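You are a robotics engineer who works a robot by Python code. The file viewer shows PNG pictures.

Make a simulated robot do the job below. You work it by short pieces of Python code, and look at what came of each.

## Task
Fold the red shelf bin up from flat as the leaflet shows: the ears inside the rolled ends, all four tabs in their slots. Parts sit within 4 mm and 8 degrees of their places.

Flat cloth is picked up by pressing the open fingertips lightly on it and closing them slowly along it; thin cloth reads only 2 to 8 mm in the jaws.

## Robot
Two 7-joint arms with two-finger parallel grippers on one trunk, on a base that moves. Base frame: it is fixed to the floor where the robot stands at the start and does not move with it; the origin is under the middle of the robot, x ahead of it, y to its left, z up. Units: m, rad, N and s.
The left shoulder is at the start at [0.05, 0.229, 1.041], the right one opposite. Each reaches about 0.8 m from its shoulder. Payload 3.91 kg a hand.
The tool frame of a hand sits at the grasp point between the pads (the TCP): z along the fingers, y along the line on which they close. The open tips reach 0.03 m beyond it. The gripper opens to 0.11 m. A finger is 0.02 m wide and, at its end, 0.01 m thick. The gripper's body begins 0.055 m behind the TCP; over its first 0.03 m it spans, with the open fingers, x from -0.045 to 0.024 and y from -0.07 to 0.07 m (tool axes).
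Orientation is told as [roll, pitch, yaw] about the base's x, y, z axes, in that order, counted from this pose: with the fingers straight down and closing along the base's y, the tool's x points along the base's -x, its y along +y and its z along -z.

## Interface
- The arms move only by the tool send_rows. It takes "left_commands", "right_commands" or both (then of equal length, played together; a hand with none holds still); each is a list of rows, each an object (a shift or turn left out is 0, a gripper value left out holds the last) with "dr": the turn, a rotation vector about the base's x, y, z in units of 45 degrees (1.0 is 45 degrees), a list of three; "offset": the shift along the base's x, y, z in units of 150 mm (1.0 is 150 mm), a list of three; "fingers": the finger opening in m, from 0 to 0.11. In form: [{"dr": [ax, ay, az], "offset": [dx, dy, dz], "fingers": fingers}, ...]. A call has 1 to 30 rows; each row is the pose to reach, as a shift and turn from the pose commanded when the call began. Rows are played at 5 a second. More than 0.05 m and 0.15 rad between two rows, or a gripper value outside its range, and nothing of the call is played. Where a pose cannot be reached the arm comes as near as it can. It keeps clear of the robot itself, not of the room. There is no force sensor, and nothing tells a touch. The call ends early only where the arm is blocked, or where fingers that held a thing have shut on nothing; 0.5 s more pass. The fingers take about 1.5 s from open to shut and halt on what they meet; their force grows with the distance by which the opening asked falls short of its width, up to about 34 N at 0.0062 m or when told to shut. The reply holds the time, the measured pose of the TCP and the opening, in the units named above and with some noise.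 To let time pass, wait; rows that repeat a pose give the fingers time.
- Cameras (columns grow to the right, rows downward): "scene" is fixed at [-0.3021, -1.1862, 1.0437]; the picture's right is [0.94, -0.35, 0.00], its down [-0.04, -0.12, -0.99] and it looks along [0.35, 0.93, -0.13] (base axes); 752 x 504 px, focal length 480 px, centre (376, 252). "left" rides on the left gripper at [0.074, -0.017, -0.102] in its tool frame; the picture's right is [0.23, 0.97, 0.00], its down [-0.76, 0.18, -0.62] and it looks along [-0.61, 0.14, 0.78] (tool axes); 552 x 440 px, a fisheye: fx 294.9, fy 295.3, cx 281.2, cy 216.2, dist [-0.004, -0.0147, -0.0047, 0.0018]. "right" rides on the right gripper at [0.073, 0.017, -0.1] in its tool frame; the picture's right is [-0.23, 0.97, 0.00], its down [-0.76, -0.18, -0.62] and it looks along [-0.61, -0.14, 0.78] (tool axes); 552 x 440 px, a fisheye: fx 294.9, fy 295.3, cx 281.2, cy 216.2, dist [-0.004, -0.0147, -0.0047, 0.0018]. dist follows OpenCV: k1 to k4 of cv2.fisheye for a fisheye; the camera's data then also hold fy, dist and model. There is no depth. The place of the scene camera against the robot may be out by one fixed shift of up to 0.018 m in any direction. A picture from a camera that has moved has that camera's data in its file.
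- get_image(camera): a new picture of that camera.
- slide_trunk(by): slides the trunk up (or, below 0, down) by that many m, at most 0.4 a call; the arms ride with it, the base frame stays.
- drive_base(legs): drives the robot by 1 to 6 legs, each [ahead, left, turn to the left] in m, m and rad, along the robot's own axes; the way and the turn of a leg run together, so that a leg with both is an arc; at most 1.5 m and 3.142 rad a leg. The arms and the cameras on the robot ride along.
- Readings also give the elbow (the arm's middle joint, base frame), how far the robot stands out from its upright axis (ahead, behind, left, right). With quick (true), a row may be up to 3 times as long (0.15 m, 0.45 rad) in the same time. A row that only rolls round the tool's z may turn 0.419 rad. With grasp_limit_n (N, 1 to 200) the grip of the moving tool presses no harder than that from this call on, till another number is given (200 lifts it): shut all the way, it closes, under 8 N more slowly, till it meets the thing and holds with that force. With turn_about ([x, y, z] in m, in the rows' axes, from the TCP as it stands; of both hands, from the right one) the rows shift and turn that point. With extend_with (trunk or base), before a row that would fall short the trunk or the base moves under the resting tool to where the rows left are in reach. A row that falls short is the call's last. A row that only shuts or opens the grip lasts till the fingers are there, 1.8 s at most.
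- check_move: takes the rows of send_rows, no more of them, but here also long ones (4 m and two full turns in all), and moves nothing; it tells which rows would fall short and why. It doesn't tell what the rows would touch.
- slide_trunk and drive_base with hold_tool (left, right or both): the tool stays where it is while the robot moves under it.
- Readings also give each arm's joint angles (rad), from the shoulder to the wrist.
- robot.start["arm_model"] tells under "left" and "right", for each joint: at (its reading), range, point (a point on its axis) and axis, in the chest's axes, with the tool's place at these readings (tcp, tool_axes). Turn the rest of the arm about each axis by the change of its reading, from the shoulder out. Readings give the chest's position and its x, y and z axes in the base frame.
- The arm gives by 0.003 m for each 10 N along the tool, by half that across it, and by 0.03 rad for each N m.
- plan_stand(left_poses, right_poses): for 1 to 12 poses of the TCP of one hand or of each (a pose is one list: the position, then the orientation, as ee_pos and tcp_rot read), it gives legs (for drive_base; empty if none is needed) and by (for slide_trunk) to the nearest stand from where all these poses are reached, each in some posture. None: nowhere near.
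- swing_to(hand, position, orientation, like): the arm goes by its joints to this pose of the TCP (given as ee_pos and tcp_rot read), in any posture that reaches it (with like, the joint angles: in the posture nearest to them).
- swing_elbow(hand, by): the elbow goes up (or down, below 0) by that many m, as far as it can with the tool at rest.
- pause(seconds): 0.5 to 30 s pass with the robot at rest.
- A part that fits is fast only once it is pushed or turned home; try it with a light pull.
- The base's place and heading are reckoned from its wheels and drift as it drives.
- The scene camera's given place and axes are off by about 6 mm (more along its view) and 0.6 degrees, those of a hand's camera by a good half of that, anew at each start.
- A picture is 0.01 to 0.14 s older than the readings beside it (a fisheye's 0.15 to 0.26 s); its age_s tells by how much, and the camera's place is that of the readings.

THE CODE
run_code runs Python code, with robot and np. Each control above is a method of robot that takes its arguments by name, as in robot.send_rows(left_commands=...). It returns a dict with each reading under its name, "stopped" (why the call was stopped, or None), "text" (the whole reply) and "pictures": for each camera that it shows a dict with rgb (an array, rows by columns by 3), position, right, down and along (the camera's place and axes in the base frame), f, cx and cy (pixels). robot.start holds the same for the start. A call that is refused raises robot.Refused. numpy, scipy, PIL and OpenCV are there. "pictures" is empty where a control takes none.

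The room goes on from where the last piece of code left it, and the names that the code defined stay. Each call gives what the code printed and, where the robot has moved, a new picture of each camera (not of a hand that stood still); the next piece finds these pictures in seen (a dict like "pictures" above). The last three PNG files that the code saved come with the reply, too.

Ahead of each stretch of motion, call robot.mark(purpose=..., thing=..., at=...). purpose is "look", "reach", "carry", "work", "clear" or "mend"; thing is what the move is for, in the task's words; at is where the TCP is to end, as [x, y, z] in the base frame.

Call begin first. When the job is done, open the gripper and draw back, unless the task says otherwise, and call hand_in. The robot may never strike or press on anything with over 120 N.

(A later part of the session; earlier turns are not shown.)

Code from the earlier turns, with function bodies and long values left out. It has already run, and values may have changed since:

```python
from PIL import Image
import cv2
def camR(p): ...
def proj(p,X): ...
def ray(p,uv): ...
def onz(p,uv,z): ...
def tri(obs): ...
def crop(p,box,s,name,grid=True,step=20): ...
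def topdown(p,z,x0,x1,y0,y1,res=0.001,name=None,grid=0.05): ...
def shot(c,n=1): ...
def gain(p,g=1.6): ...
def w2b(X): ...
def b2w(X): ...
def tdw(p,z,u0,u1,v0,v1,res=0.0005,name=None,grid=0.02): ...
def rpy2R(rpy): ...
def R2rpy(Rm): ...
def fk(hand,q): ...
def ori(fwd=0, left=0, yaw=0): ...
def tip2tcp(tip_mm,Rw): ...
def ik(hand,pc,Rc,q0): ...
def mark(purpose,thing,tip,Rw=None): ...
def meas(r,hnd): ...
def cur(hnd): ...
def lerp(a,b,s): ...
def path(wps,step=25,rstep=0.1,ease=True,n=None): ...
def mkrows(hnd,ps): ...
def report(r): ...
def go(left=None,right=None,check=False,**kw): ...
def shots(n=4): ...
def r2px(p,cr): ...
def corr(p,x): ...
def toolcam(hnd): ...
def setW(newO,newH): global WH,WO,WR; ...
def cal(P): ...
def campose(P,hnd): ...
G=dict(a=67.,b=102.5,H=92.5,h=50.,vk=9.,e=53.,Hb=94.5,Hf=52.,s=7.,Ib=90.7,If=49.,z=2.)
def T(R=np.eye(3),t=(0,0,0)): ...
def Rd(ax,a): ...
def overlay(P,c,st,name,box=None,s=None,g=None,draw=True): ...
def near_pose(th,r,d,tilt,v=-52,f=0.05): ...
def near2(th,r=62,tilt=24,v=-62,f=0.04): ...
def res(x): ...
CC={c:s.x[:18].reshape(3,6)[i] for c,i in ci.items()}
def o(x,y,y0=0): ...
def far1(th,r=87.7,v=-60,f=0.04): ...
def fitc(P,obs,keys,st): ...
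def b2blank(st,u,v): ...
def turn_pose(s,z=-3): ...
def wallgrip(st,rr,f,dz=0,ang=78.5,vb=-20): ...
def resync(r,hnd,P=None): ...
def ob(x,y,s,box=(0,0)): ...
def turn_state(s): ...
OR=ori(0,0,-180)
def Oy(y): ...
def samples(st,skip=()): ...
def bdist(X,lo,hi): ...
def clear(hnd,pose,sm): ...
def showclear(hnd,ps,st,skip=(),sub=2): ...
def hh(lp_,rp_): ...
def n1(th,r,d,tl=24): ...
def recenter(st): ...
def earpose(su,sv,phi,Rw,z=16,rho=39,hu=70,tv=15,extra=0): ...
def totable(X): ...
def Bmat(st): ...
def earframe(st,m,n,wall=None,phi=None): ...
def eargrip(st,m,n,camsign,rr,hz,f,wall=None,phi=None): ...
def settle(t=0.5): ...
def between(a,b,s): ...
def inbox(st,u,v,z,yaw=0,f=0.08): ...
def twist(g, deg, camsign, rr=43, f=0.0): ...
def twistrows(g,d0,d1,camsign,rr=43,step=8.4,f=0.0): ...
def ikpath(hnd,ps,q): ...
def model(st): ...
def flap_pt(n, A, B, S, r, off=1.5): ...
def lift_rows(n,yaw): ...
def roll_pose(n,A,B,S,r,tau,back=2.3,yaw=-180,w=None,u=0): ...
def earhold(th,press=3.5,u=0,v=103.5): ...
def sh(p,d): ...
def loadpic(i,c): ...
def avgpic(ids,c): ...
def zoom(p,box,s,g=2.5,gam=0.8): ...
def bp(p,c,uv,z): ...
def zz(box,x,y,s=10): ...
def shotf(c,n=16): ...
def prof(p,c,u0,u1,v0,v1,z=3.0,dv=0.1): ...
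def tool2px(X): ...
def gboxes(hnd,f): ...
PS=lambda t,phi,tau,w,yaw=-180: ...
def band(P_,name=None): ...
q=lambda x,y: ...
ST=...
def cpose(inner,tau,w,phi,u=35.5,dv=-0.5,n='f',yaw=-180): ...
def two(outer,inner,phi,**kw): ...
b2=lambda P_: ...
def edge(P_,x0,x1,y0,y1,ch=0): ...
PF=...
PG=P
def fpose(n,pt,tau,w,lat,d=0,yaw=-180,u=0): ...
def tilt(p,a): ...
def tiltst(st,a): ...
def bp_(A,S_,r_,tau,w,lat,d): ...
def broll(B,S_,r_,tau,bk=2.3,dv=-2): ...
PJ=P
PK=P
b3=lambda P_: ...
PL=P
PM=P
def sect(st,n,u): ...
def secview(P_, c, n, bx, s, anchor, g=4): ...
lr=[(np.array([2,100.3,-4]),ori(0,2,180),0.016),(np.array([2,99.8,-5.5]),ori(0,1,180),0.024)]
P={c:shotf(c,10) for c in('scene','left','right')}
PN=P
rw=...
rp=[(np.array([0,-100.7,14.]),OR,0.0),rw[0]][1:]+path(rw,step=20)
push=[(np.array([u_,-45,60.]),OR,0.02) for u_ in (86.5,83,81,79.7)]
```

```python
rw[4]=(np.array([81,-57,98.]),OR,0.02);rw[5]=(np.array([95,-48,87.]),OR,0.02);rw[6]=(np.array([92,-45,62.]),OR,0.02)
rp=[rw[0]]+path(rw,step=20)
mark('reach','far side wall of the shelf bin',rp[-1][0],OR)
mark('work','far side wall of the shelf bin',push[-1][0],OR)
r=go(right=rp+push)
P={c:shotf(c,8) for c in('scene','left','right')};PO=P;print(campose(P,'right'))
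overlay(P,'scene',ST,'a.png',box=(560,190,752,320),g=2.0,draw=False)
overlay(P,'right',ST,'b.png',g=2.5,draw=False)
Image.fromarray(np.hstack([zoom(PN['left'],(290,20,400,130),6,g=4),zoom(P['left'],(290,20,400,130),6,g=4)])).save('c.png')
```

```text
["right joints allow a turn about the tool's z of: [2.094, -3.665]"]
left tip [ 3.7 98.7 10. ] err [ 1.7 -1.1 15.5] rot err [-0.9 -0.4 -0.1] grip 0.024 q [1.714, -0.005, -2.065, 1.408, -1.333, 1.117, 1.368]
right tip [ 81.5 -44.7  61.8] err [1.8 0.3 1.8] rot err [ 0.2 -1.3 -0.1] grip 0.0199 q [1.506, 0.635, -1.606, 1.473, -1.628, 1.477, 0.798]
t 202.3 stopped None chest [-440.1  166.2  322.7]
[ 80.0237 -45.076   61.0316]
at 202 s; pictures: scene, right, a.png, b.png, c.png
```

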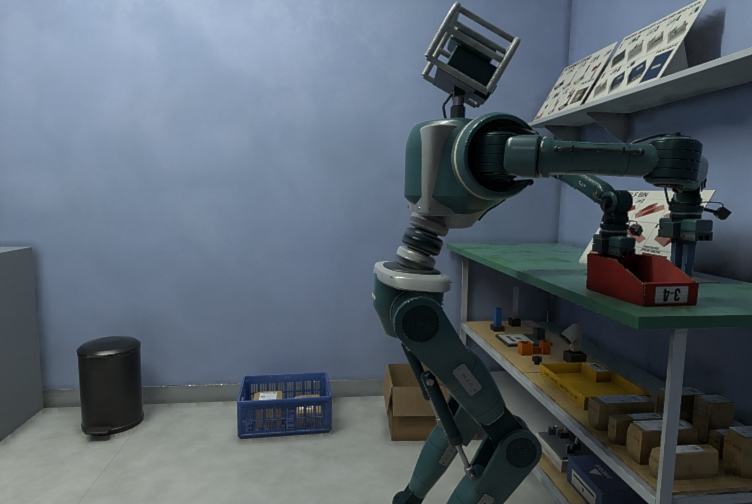

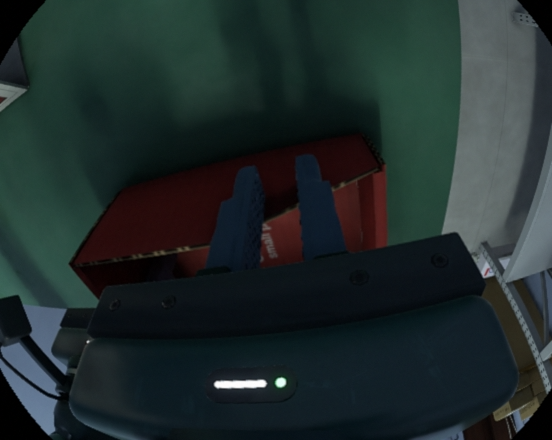

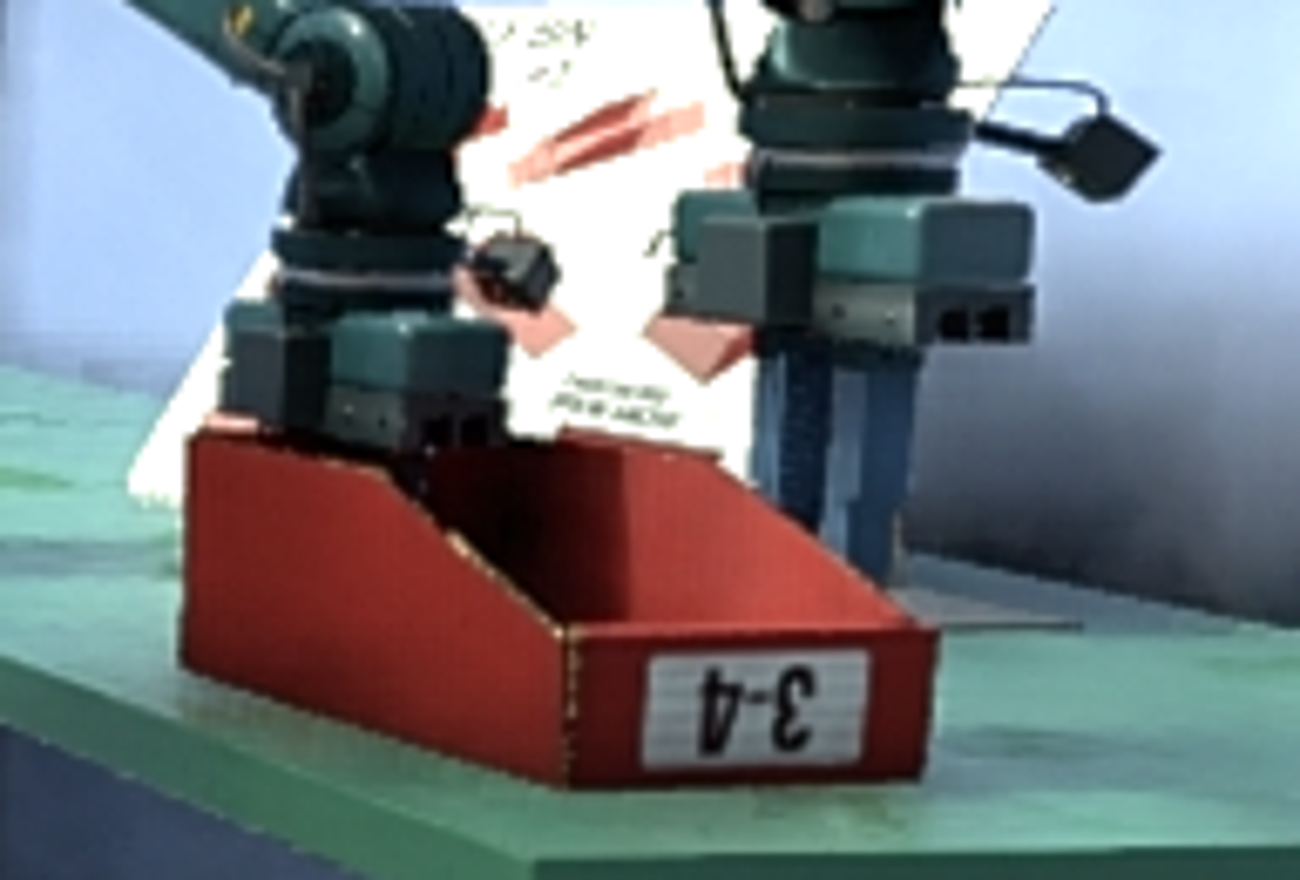

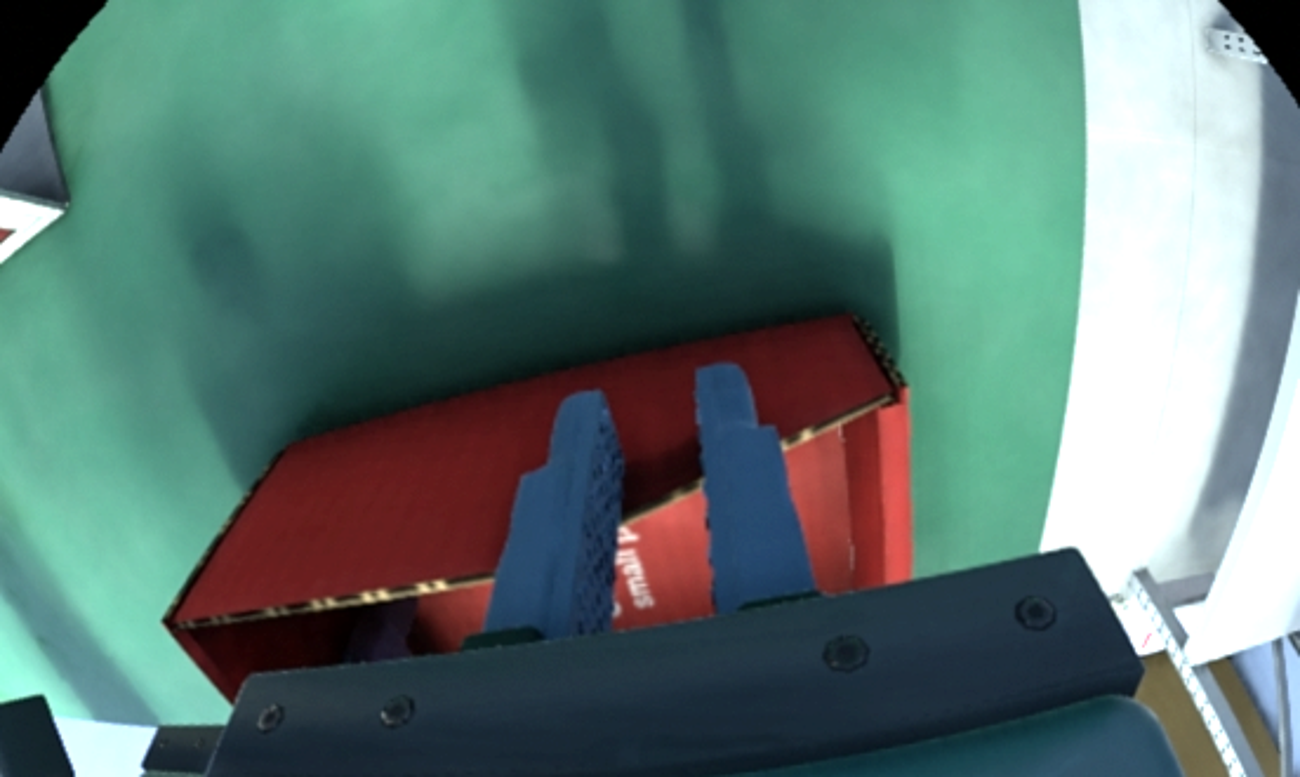

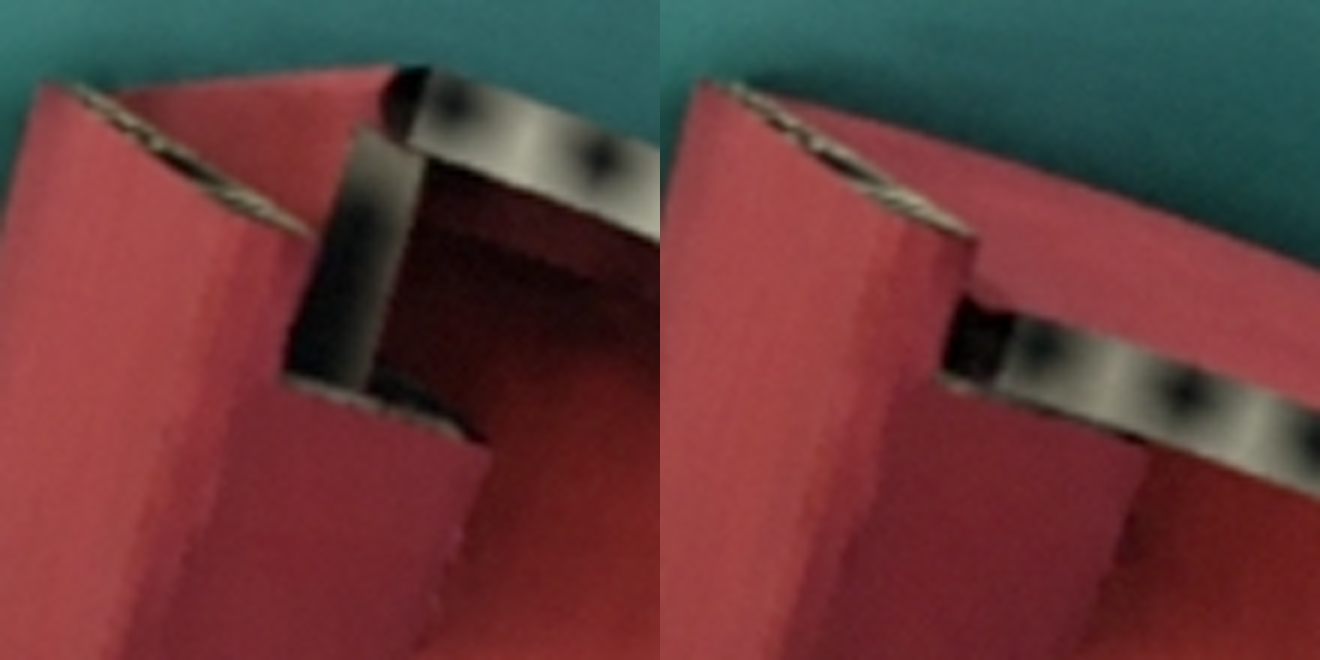

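```python
rw=[cur('right'),(np.array([88,-46,64.]),OR,0.02),(np.array([86,-52,94.]),OR,0.02),(np.array([66,-54,103.]),OR,0.02),(np.array([-70,-54,103.]),OR,0.02),(np.array([-91,-50,94.]),OR,0.02),(np.array([-91,-45,62.]),OR,0.02)]
rp=[rw[1]]+path(rw[1:],step=26)
push=[(np.array([u_,-45,60.]),OR,0.02) for u_ in (-85,-80.5,-77.8,-76.2)]
showclear('right',rp+push,dict(ST,N=90.5,F=86.3),skip=('floor',));print([hh((np.array([3,98,10.]),cur('left')[1],.024),p) for p in rp])
c=go(right=rp+push,check=True)
if 'every row' in c['text']:
    mark('work','near side wall of the shelf bin',push[-1][0],OR)
    r=go(right=rp+push)
    P={c:shotf(c,8) for c in('scene','left','right')};PQ=P;print(campose(P,'right'))
    overlay(P,'scene',ST,'a.png',box=(560,190,752,320),g=2.0,draw=False)
    overlay(P,'right',ST,'b.png',g=2.5,draw=False)
    Image.fromarray(np.hstack([zoom(PO['left'],(290,20,400,130),6,g=4),zoom(P['left'],(290,20,400,130),6,g=4)])).save('c.png')
```

```text
right 4.2 tip-1 N | 7.7 tip-1 N | 4.8 tip-1 N | 13.6 tip-1 N | 20.8 tip-1 N | 39.8 tip-1 N | 47.5 tip-1 F | 26.8 tip-1 F | 17.8 tip-1 F | 11.4 tip-1 F | 6.9 tip-1 F | 8.6 fin-1 F | 2.6 fin-1 F | -1.8 fin-1 F | -4.2 tip-1 F | -5.8 tip-1 F
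[46, 48, 50, 48, 47, 47, 47, 47, 50, 53, 52, 50]
16 rows: every row is in reach
["right joints allow a turn about the tool's z of: [1.745, -4.189]"]
left tip [ 3.7 98.7  9.8] err [ 1.7 -1.1 15.3] rot err [-0.8 -0.4 -0.1] grip 0.024 q [1.712, -0.007, -2.065, 1.403, -1.333, 1.119, 1.367]
right tip [-80.  -44.4  59. ] err [-3.8  0.6 -1. ] rot err [ 0.2 -0.6  0.2] grip 0.0199 q [1.48, 0.946, -1.627, 2.162, -1.696, 1.487, 1.173]
t 205.8 stopped None chest [-440.5  166.2  323. ]
[-81.155  -44.1201  58.803 ]
at 206 s; pictures: scene, right, a.png, b.png, c.png
```

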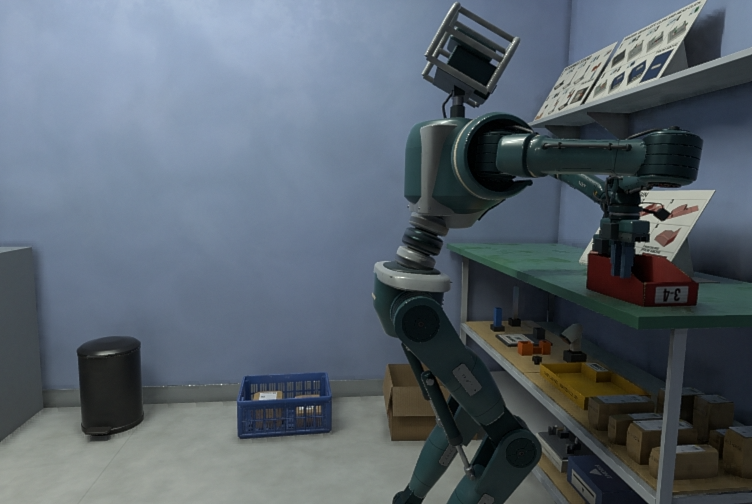

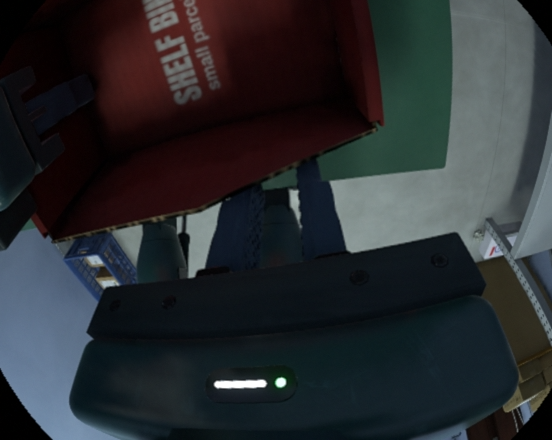

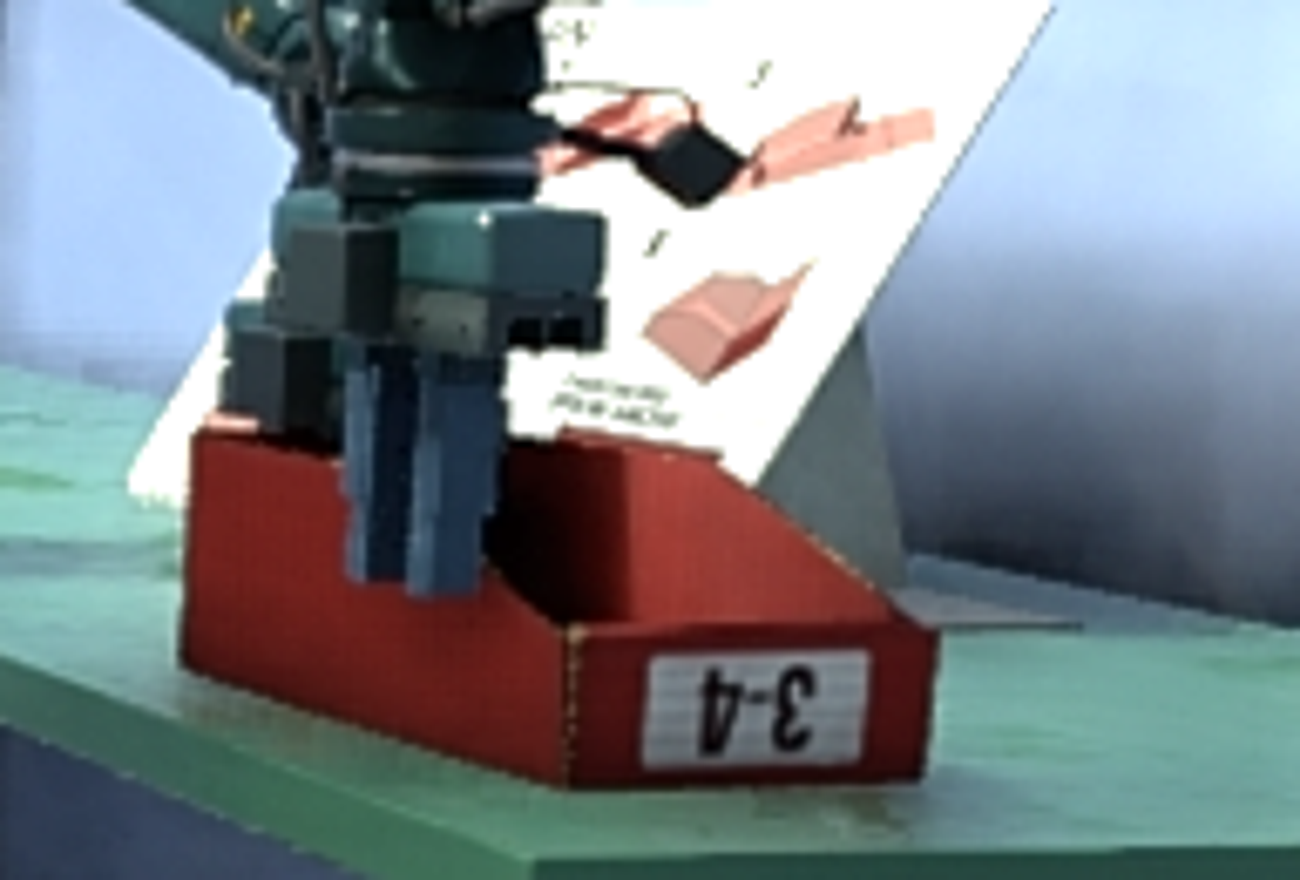

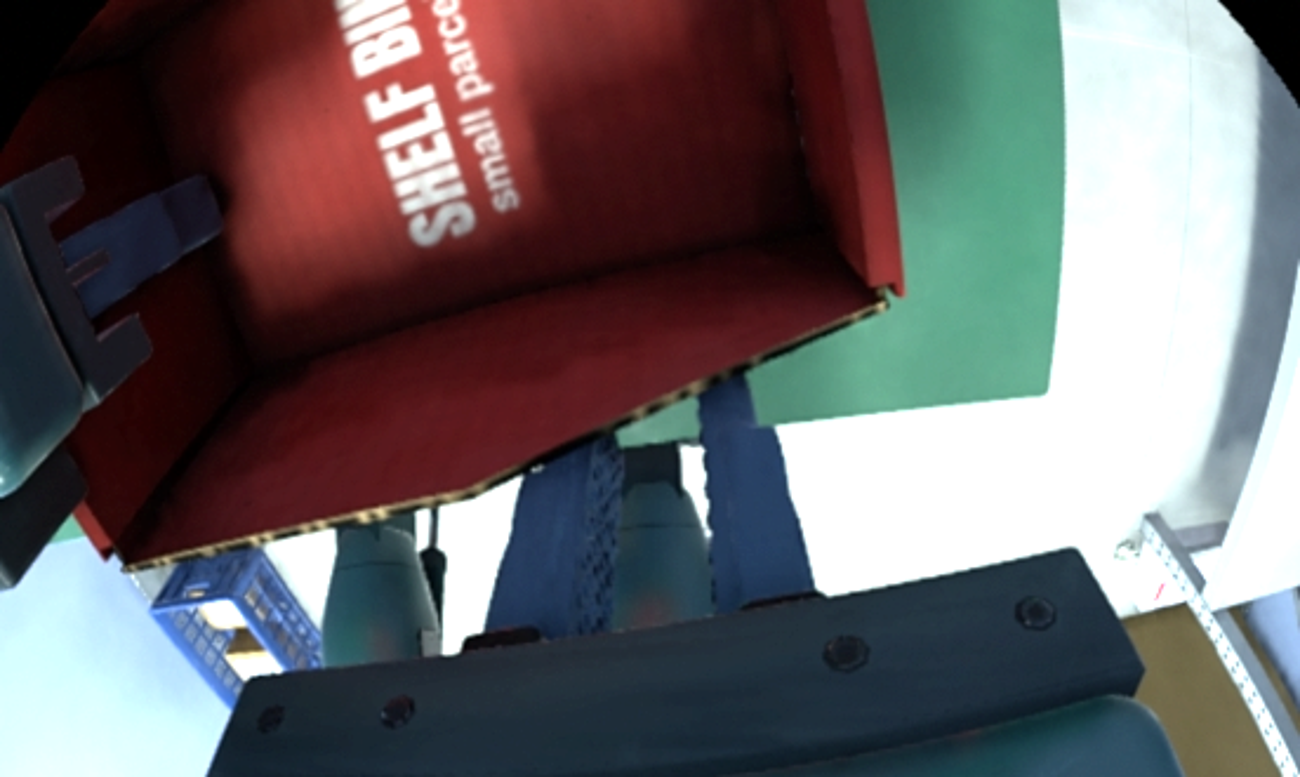

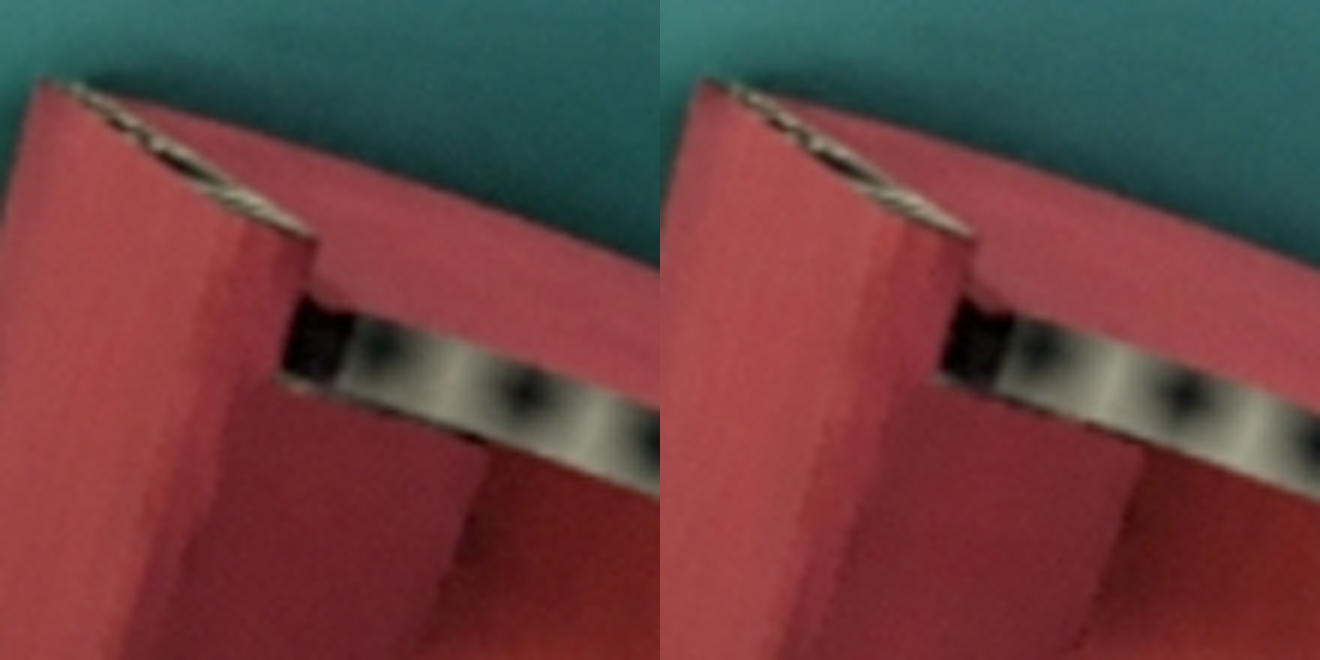

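```python
push=[(np.array([u_,-45,60.]),OR,0.02) for u_ in (-74,-72.2)]
mark('work','near side wall of the shelf bin',push[-1][0],OR)
r=go(right=push)
P={c:shotf(c,8) for c in('scene','left','right')};PR=P;print(campose(P,'right'))
Image.fromarray(np.vstack([np.hstack([zoom(P_['right'],(20,205,85,260),10,g=3.5),zoom(P_['right'],(340,95,405,150),10,g=3.5)]) for P_ in (PQ,P)])).save('b.png')
overlay(P,'scene',ST,'a.png',box=(570,230,720,320),g=2.0,draw=False);
```

```text
["right joints allow a turn about the tool's z of: [1.745, -4.189]"]
left tip [ 3.8 98.8  9.8] err [ 1.8 -1.  15.3] rot err [-0.8 -0.4  0. ] grip 0.024 q [1.712, -0.007, -2.065, 1.403, -1.332, 1.119, 1.367]
right tip [-75.  -44.5  60.5] err [-2.8  0.5  0.5] rot err [ 0.2 -0.6  0.2] grip 0.0201 q [1.48, 0.939, -1.625, 2.145, -1.691, 1.489, 1.162]
t 206.5 stopped None chest [-440.4  166.2  323. ]
[-77.3681 -42.8216  59.3587]
at 207 s; pictures: scene, right, b.png, a.png
```

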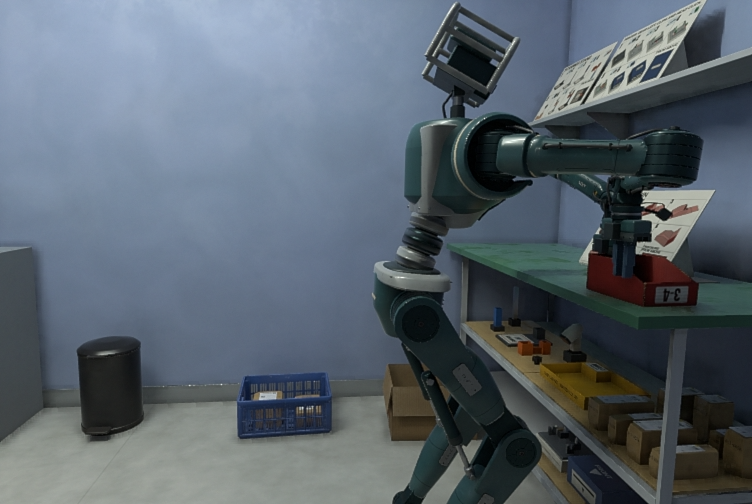

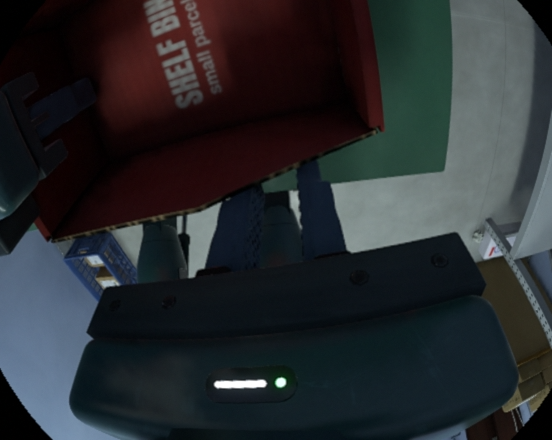

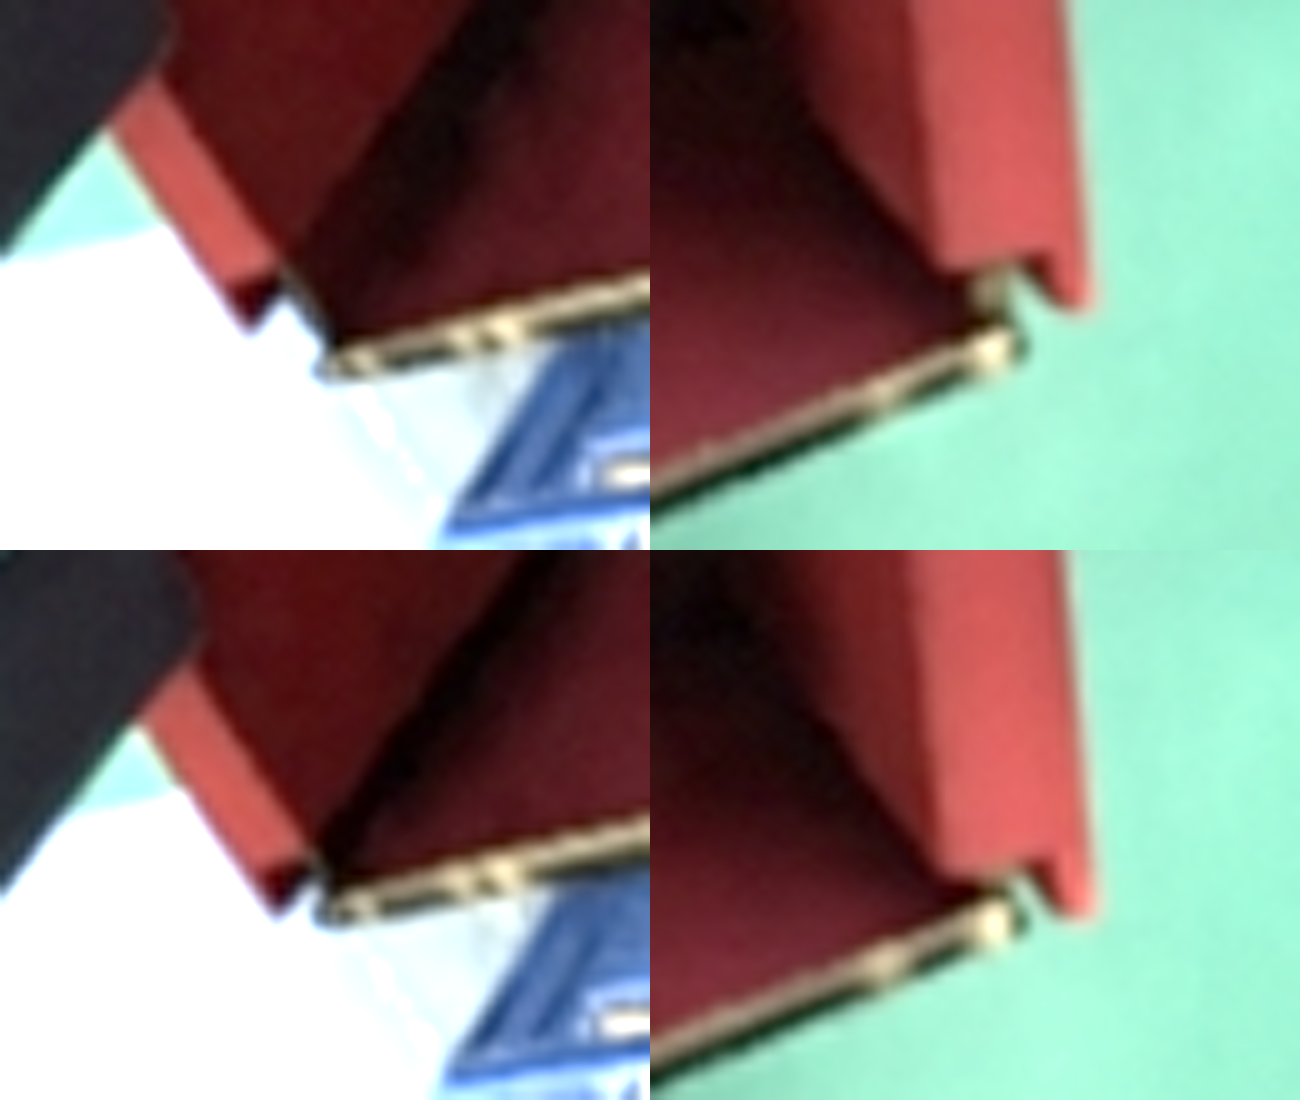

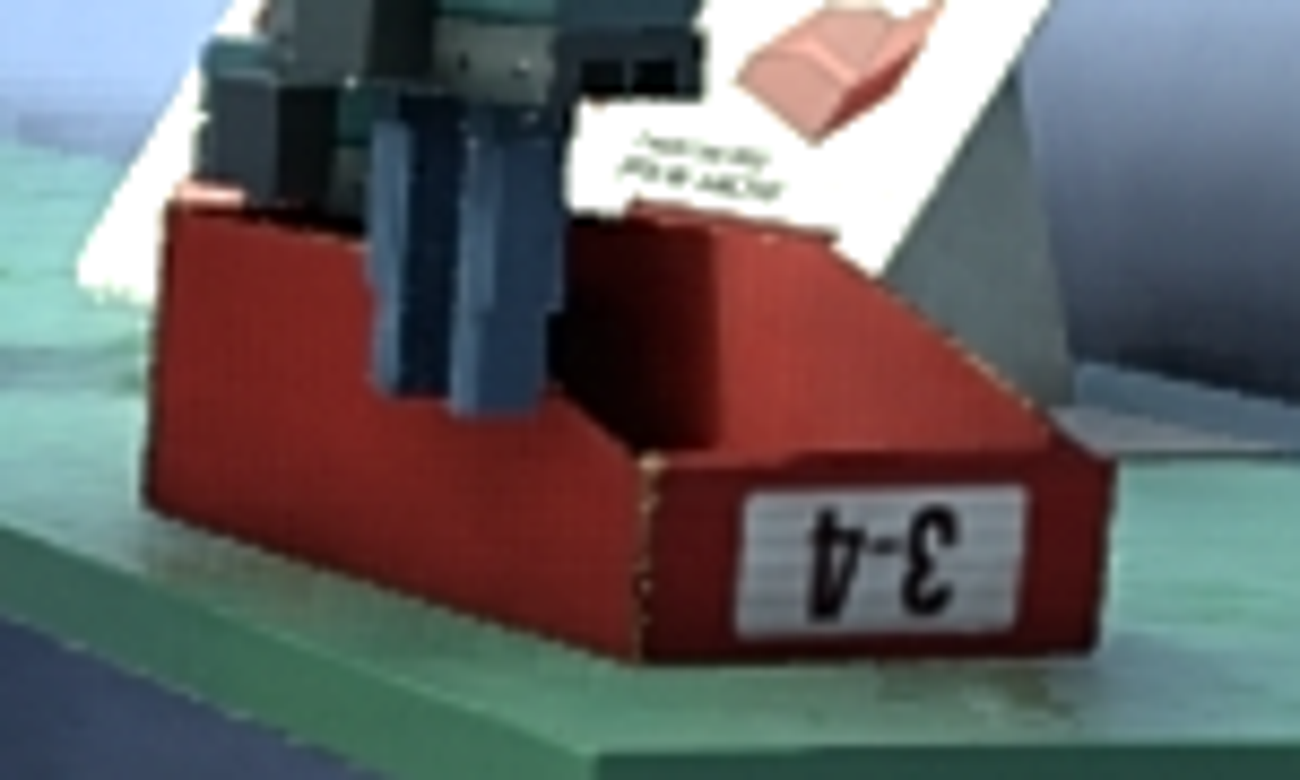

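```python
p=P['right']
print('back stub',bp(p,'right',zz((20,205),277,362),96).round(1),'wall',bp(p,'right',zz((20,205),335,362),93.5).round(1),'strip end',bp(p,'right',zz((20,205),285,315),96.4).round(1))
print('front stub',bp(p,'right',zz((340,95),430,368),53.5).round(1),'wall',bp(p,'right',zz((340,95),345,372),51).round(1),'strip end',bp(p,'right',zz((340,95),395,308),53.8).round(1),bp(p,'right',zz((340,95),300,322),53.8).round(1))
Image.fromarray(np.hstack([zoom(PO['right'],(335,150,400,255),9,g=2.6),zoom(PR['right'],(315,0,390,105),9,g=3.5)])).save('a.png')
Image.fromarray(np.hstack([zoom(PN['left'],(462,160,552,335),6,g=3.5),zoom(PR['left'],(462,160,552,335),6,g=3.5)])).save('b.png')
```

```text
back stub [-62.7  99.4  96. ] wall [-65.3  97.4  93.5] strip end [-59.4  94.5  96.4]
front stub [ -65.  -101.8   53.5] wall [-65.6 -97.7  51. ] strip end [ -61.2 -100.1   53.8] [-61.1 -94.8  53.8]
at 207 s; pictures: a.png, b.png
```

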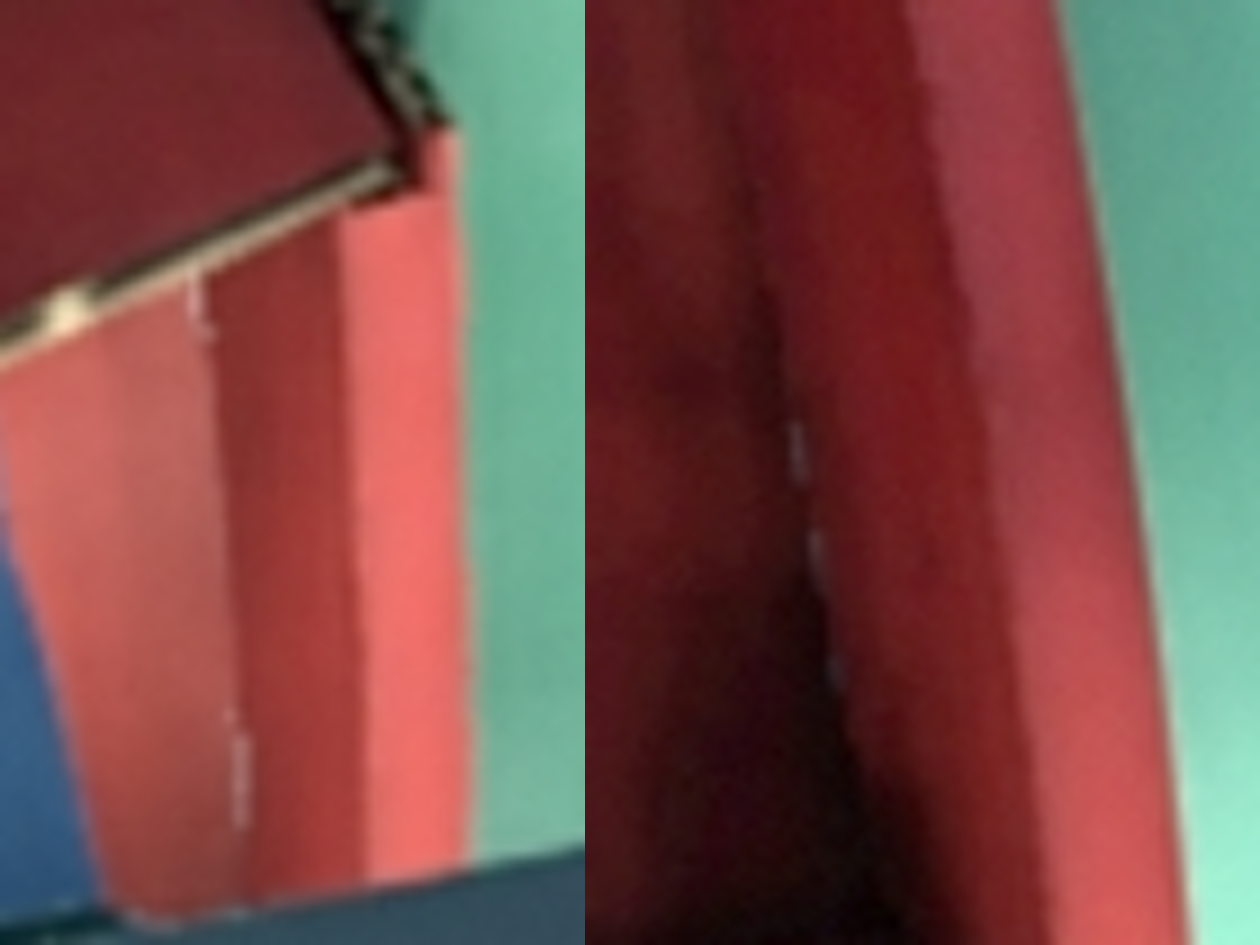

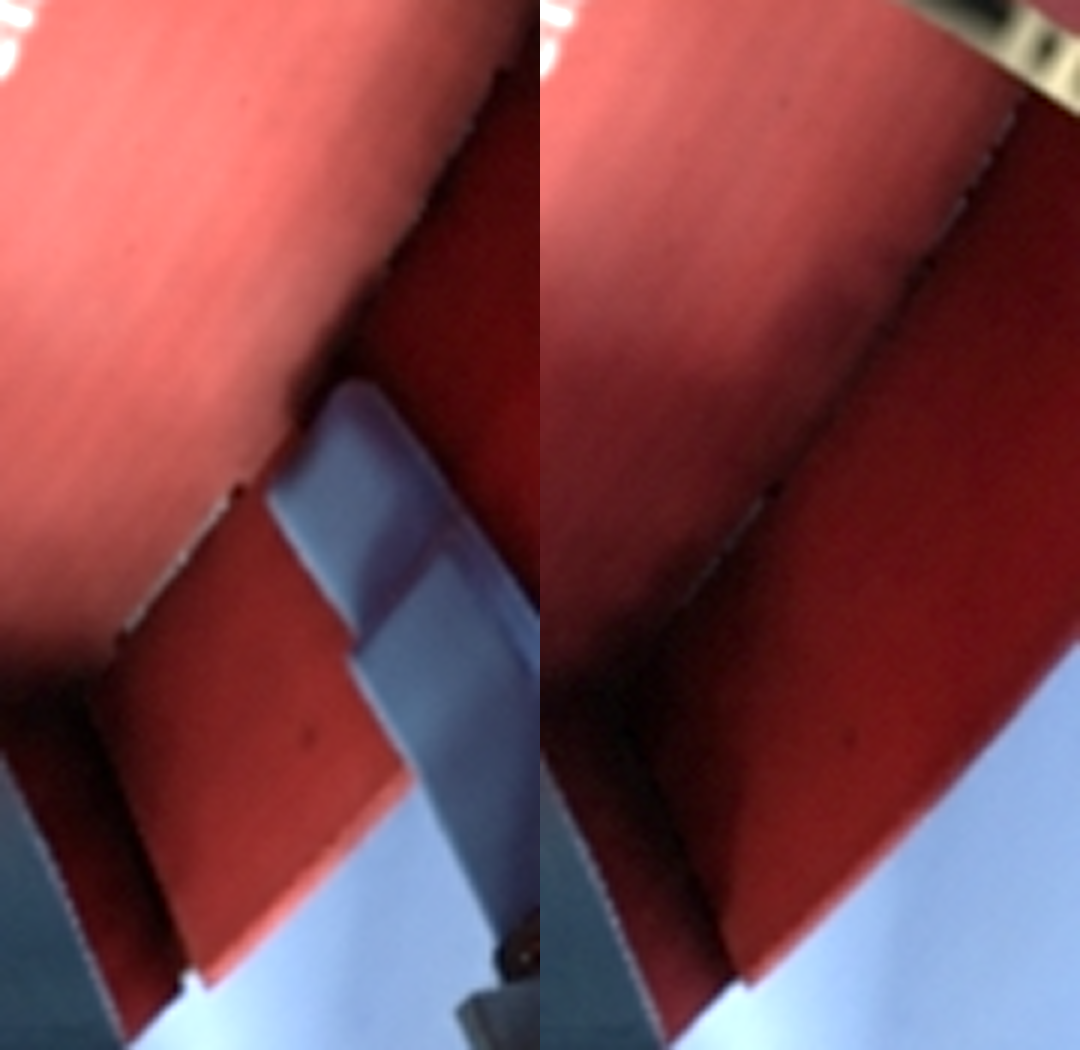

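```python
push=[(np.array([-69.8,-45,60.]),OR,0.02)]
r=go(right=push)
P={c:shotf(c,16) for c in('scene','left','right')};PS_=P;print(campose(P,'right'))
Image.fromarray(np.vstack([np.hstack([zoom(P_['right'],(20,205,85,260),10,g=3.5),zoom(P_['right'],(340,95,405,150),10,g=3.5)]) for P_ in (PR,P)])).save('b.png')
Image.fromarray(secview(PO,'right','f',(366,158,392,180),25,zz((335,150),420,196),g=2.3)).save('a.png')
Image.fromarray(np.vstack([secview(PG,'right','f',(256,100,284,122),23,zz((250,90),295,300,13),g=2.5),secview(PF,'right','f',(248,102,276,124),23,zz((240,90),330,325,13),g=2.5)])).save('c.png')
```

```text
["right joints allow a turn about the tool's z of: [1.745, -4.014]"]
left tip [ 3.8 98.8  9.8] err [ 1.8 -1.  15.3] rot err [-0.8 -0.4  0. ] grip 0.024 q [1.712, -0.007, -2.066, 1.403, -1.332, 1.121, 1.367]
right tip [-73.9 -44.2  58.8] err [-4.1  0.8 -1.2] rot err [ 0.1 -0.6  0.1] grip 0.0196 q [1.504, 0.932, -1.651, 2.135, -1.681, 1.475, 1.159]
t 207.0 stopped None chest [-440.7  166.1  322.9]
[-75.7741 -45.0886  60.422 ]
offset 4.7 2.5
62 edge slope -27.6
76 edge slope -18.0
90 edge slope -10.1
offset -0.5 1.2
62 edge slope -3.2
76 edge slope -7.9
90 edge slope -12.2
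offset 0.5 3.2
62 edge slope 1.8
76 edge slope -4.8
90 edge slope -10.9
at 207 s; pictures: scene, b.png, a.png, c.png
```

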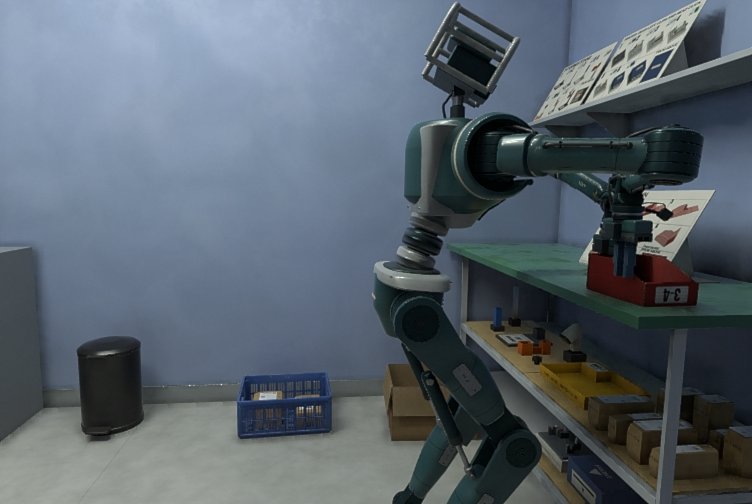

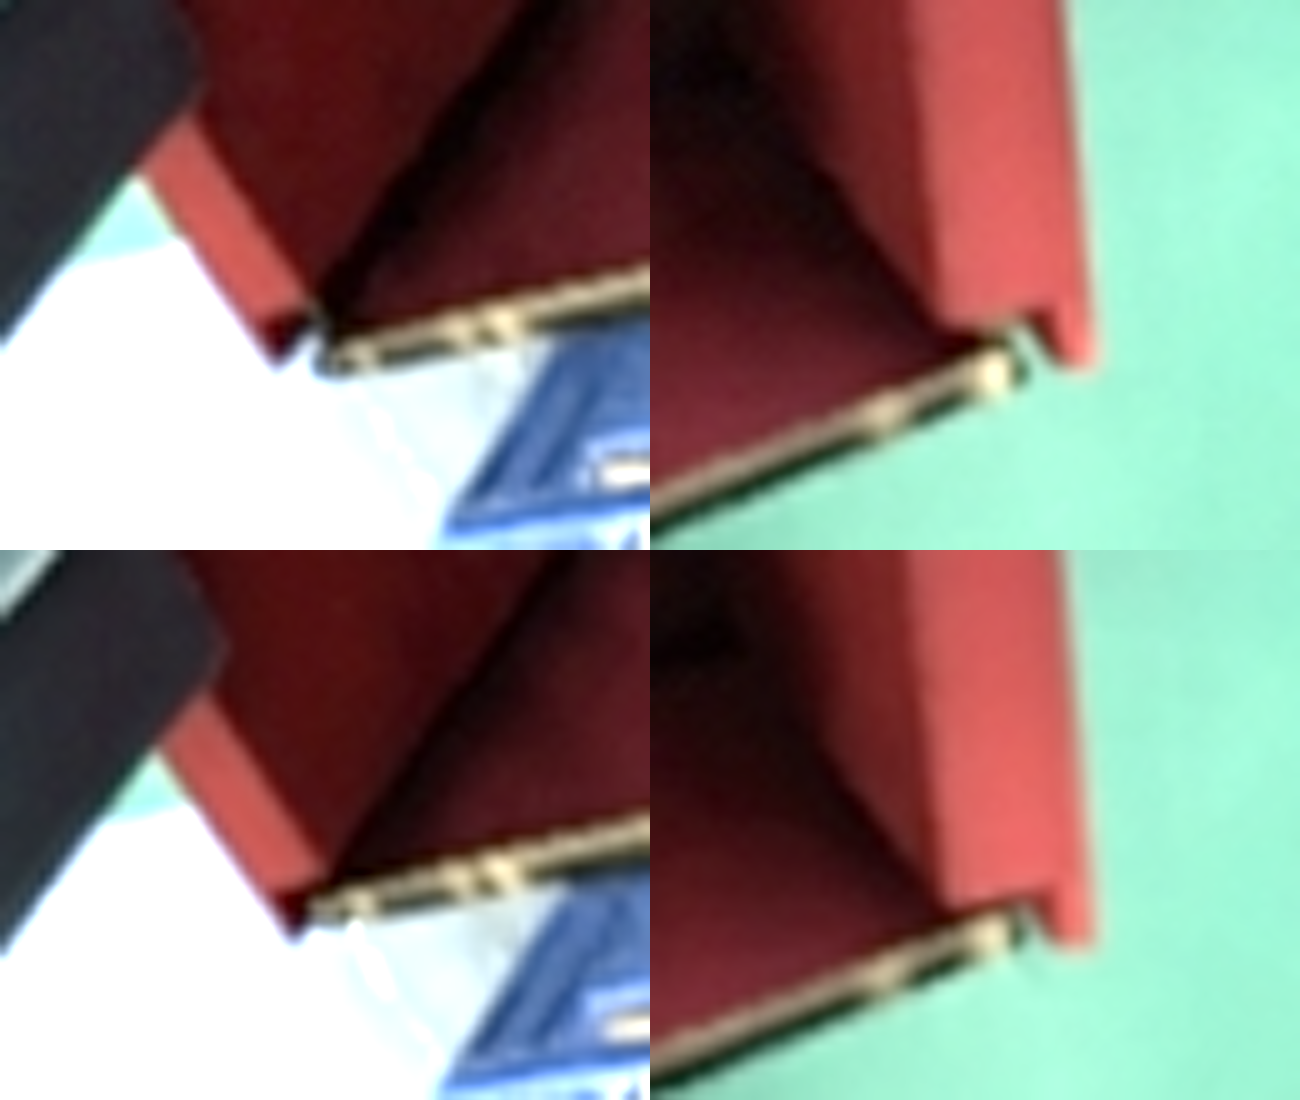

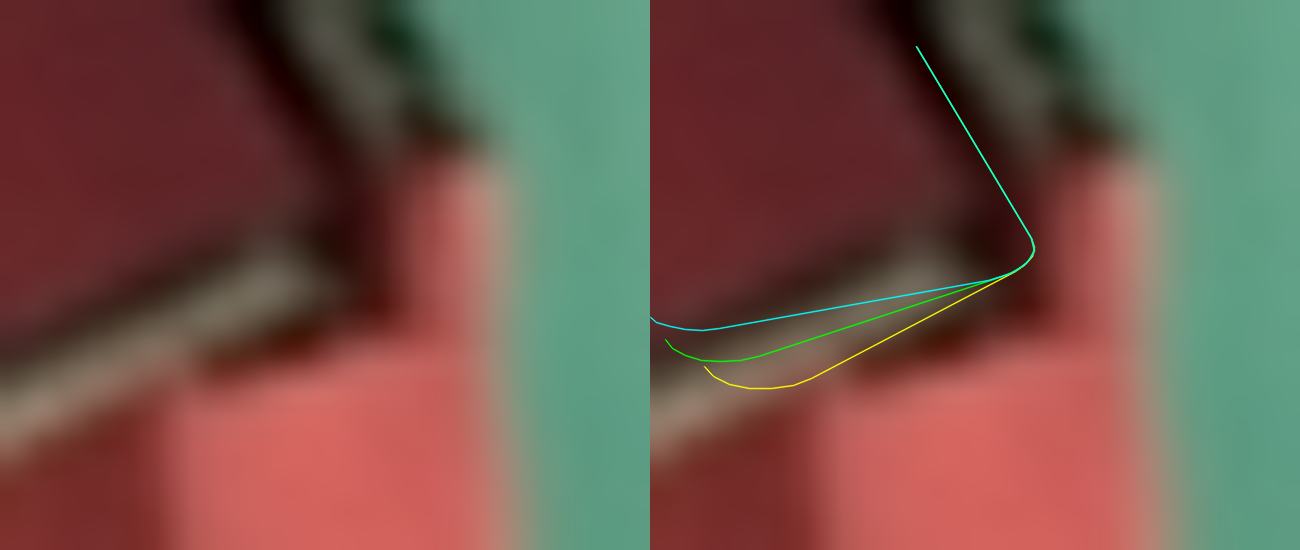

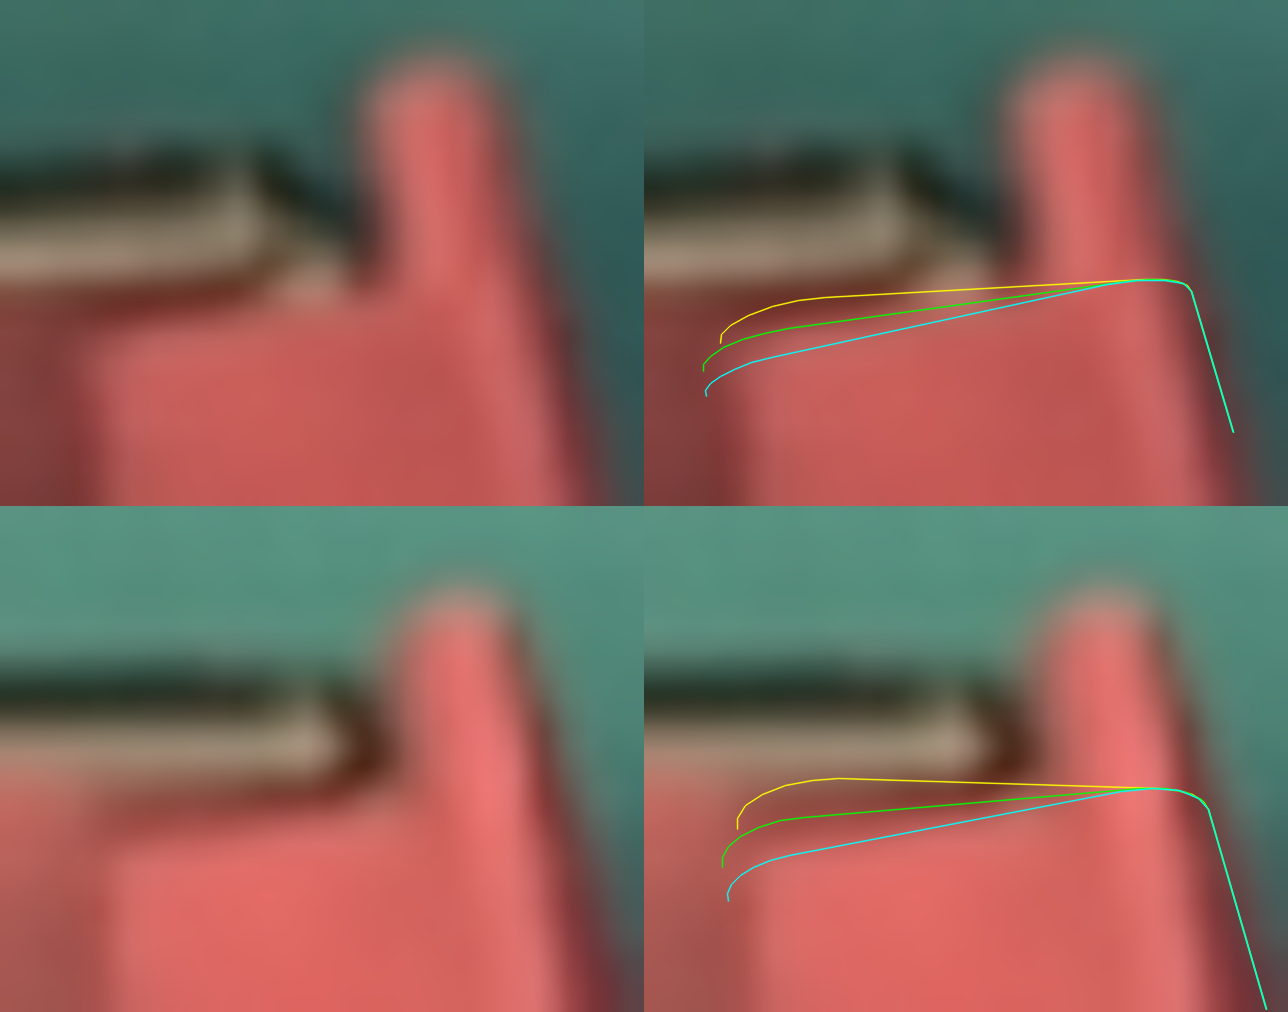

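```python
ST.update(N=90.5,F=90.3,u=2.8,v=0.5)
Op=ori(0,-7,-180)
rw=[(np.array([-82,-47,63.]),OR,0.02),(np.array([-83,-68,86.]),ori(0,-2,-180),0.008),(np.array([-50,-84,84.]),ori(0,-5,-180),0.0),(np.array([-6,-93,69.]),Op,0.0),(np.array([1,-93,59.]),Op,0.0)]
rp=[rw[0]]+path(rw,step=20)
pr_=[(np.array([1,-93,z]),Op,0.0) for z in (54,49,44,40.5,39)]
showclear('right',rp,ST,skip=('floor',))
mark('work','inner panel of the low end wall, tabs into slots',(1,-93,53),Op)
r=go(right=rp+pr_)
P={c:shotf(c,12) for c in('scene','left','right')};PT=P;print(campose(P,'right'))
Image.fromarray(np.hstack([zoom(PS_['left'],(462,160,552,335),6,g=3.5),zoom(P['left'],(462,160,552,335),6,g=3.5)])).save('b.png')
Image.fromarray(np.vstack([b2(PS_),b2(P)])).save('a.png')
```

```text
right -0.3 tip+1 F | 6 tip+1 F | 6.7 tip-1 F | 9.8 tip-1 F | 14.4 tip-1 F | 17.3 tip-1 F | 20.4 tip+1 fC | 12.8 tip+1 fB | 5.4 tip+1 fB
["right joints allow a turn about the tool's z of: [2.094, -3.84]"]
left tip [ 3.8 98.8  9.9] err [ 1.8 -1.  15.4] rot err [-0.7 -0.3  0. ] grip 0.024 q [1.709, -0.01, -2.066, 1.395, -1.33, 1.122, 1.361]
right tip [ -0.2 -92.7  51.2] err [-1.2  0.3 12.2] rot err [-0.3 -0.9  0.2] grip 0.0 q [1.499, 0.848, -1.655, 1.834, -1.738, 1.546, 0.949]
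t 210.0 stopped None chest [-441.7  167.7  322.3]
[ -1.6957 -91.6382  51.7402]
at 210 s; pictures: scene, right, b.png, a.png
```

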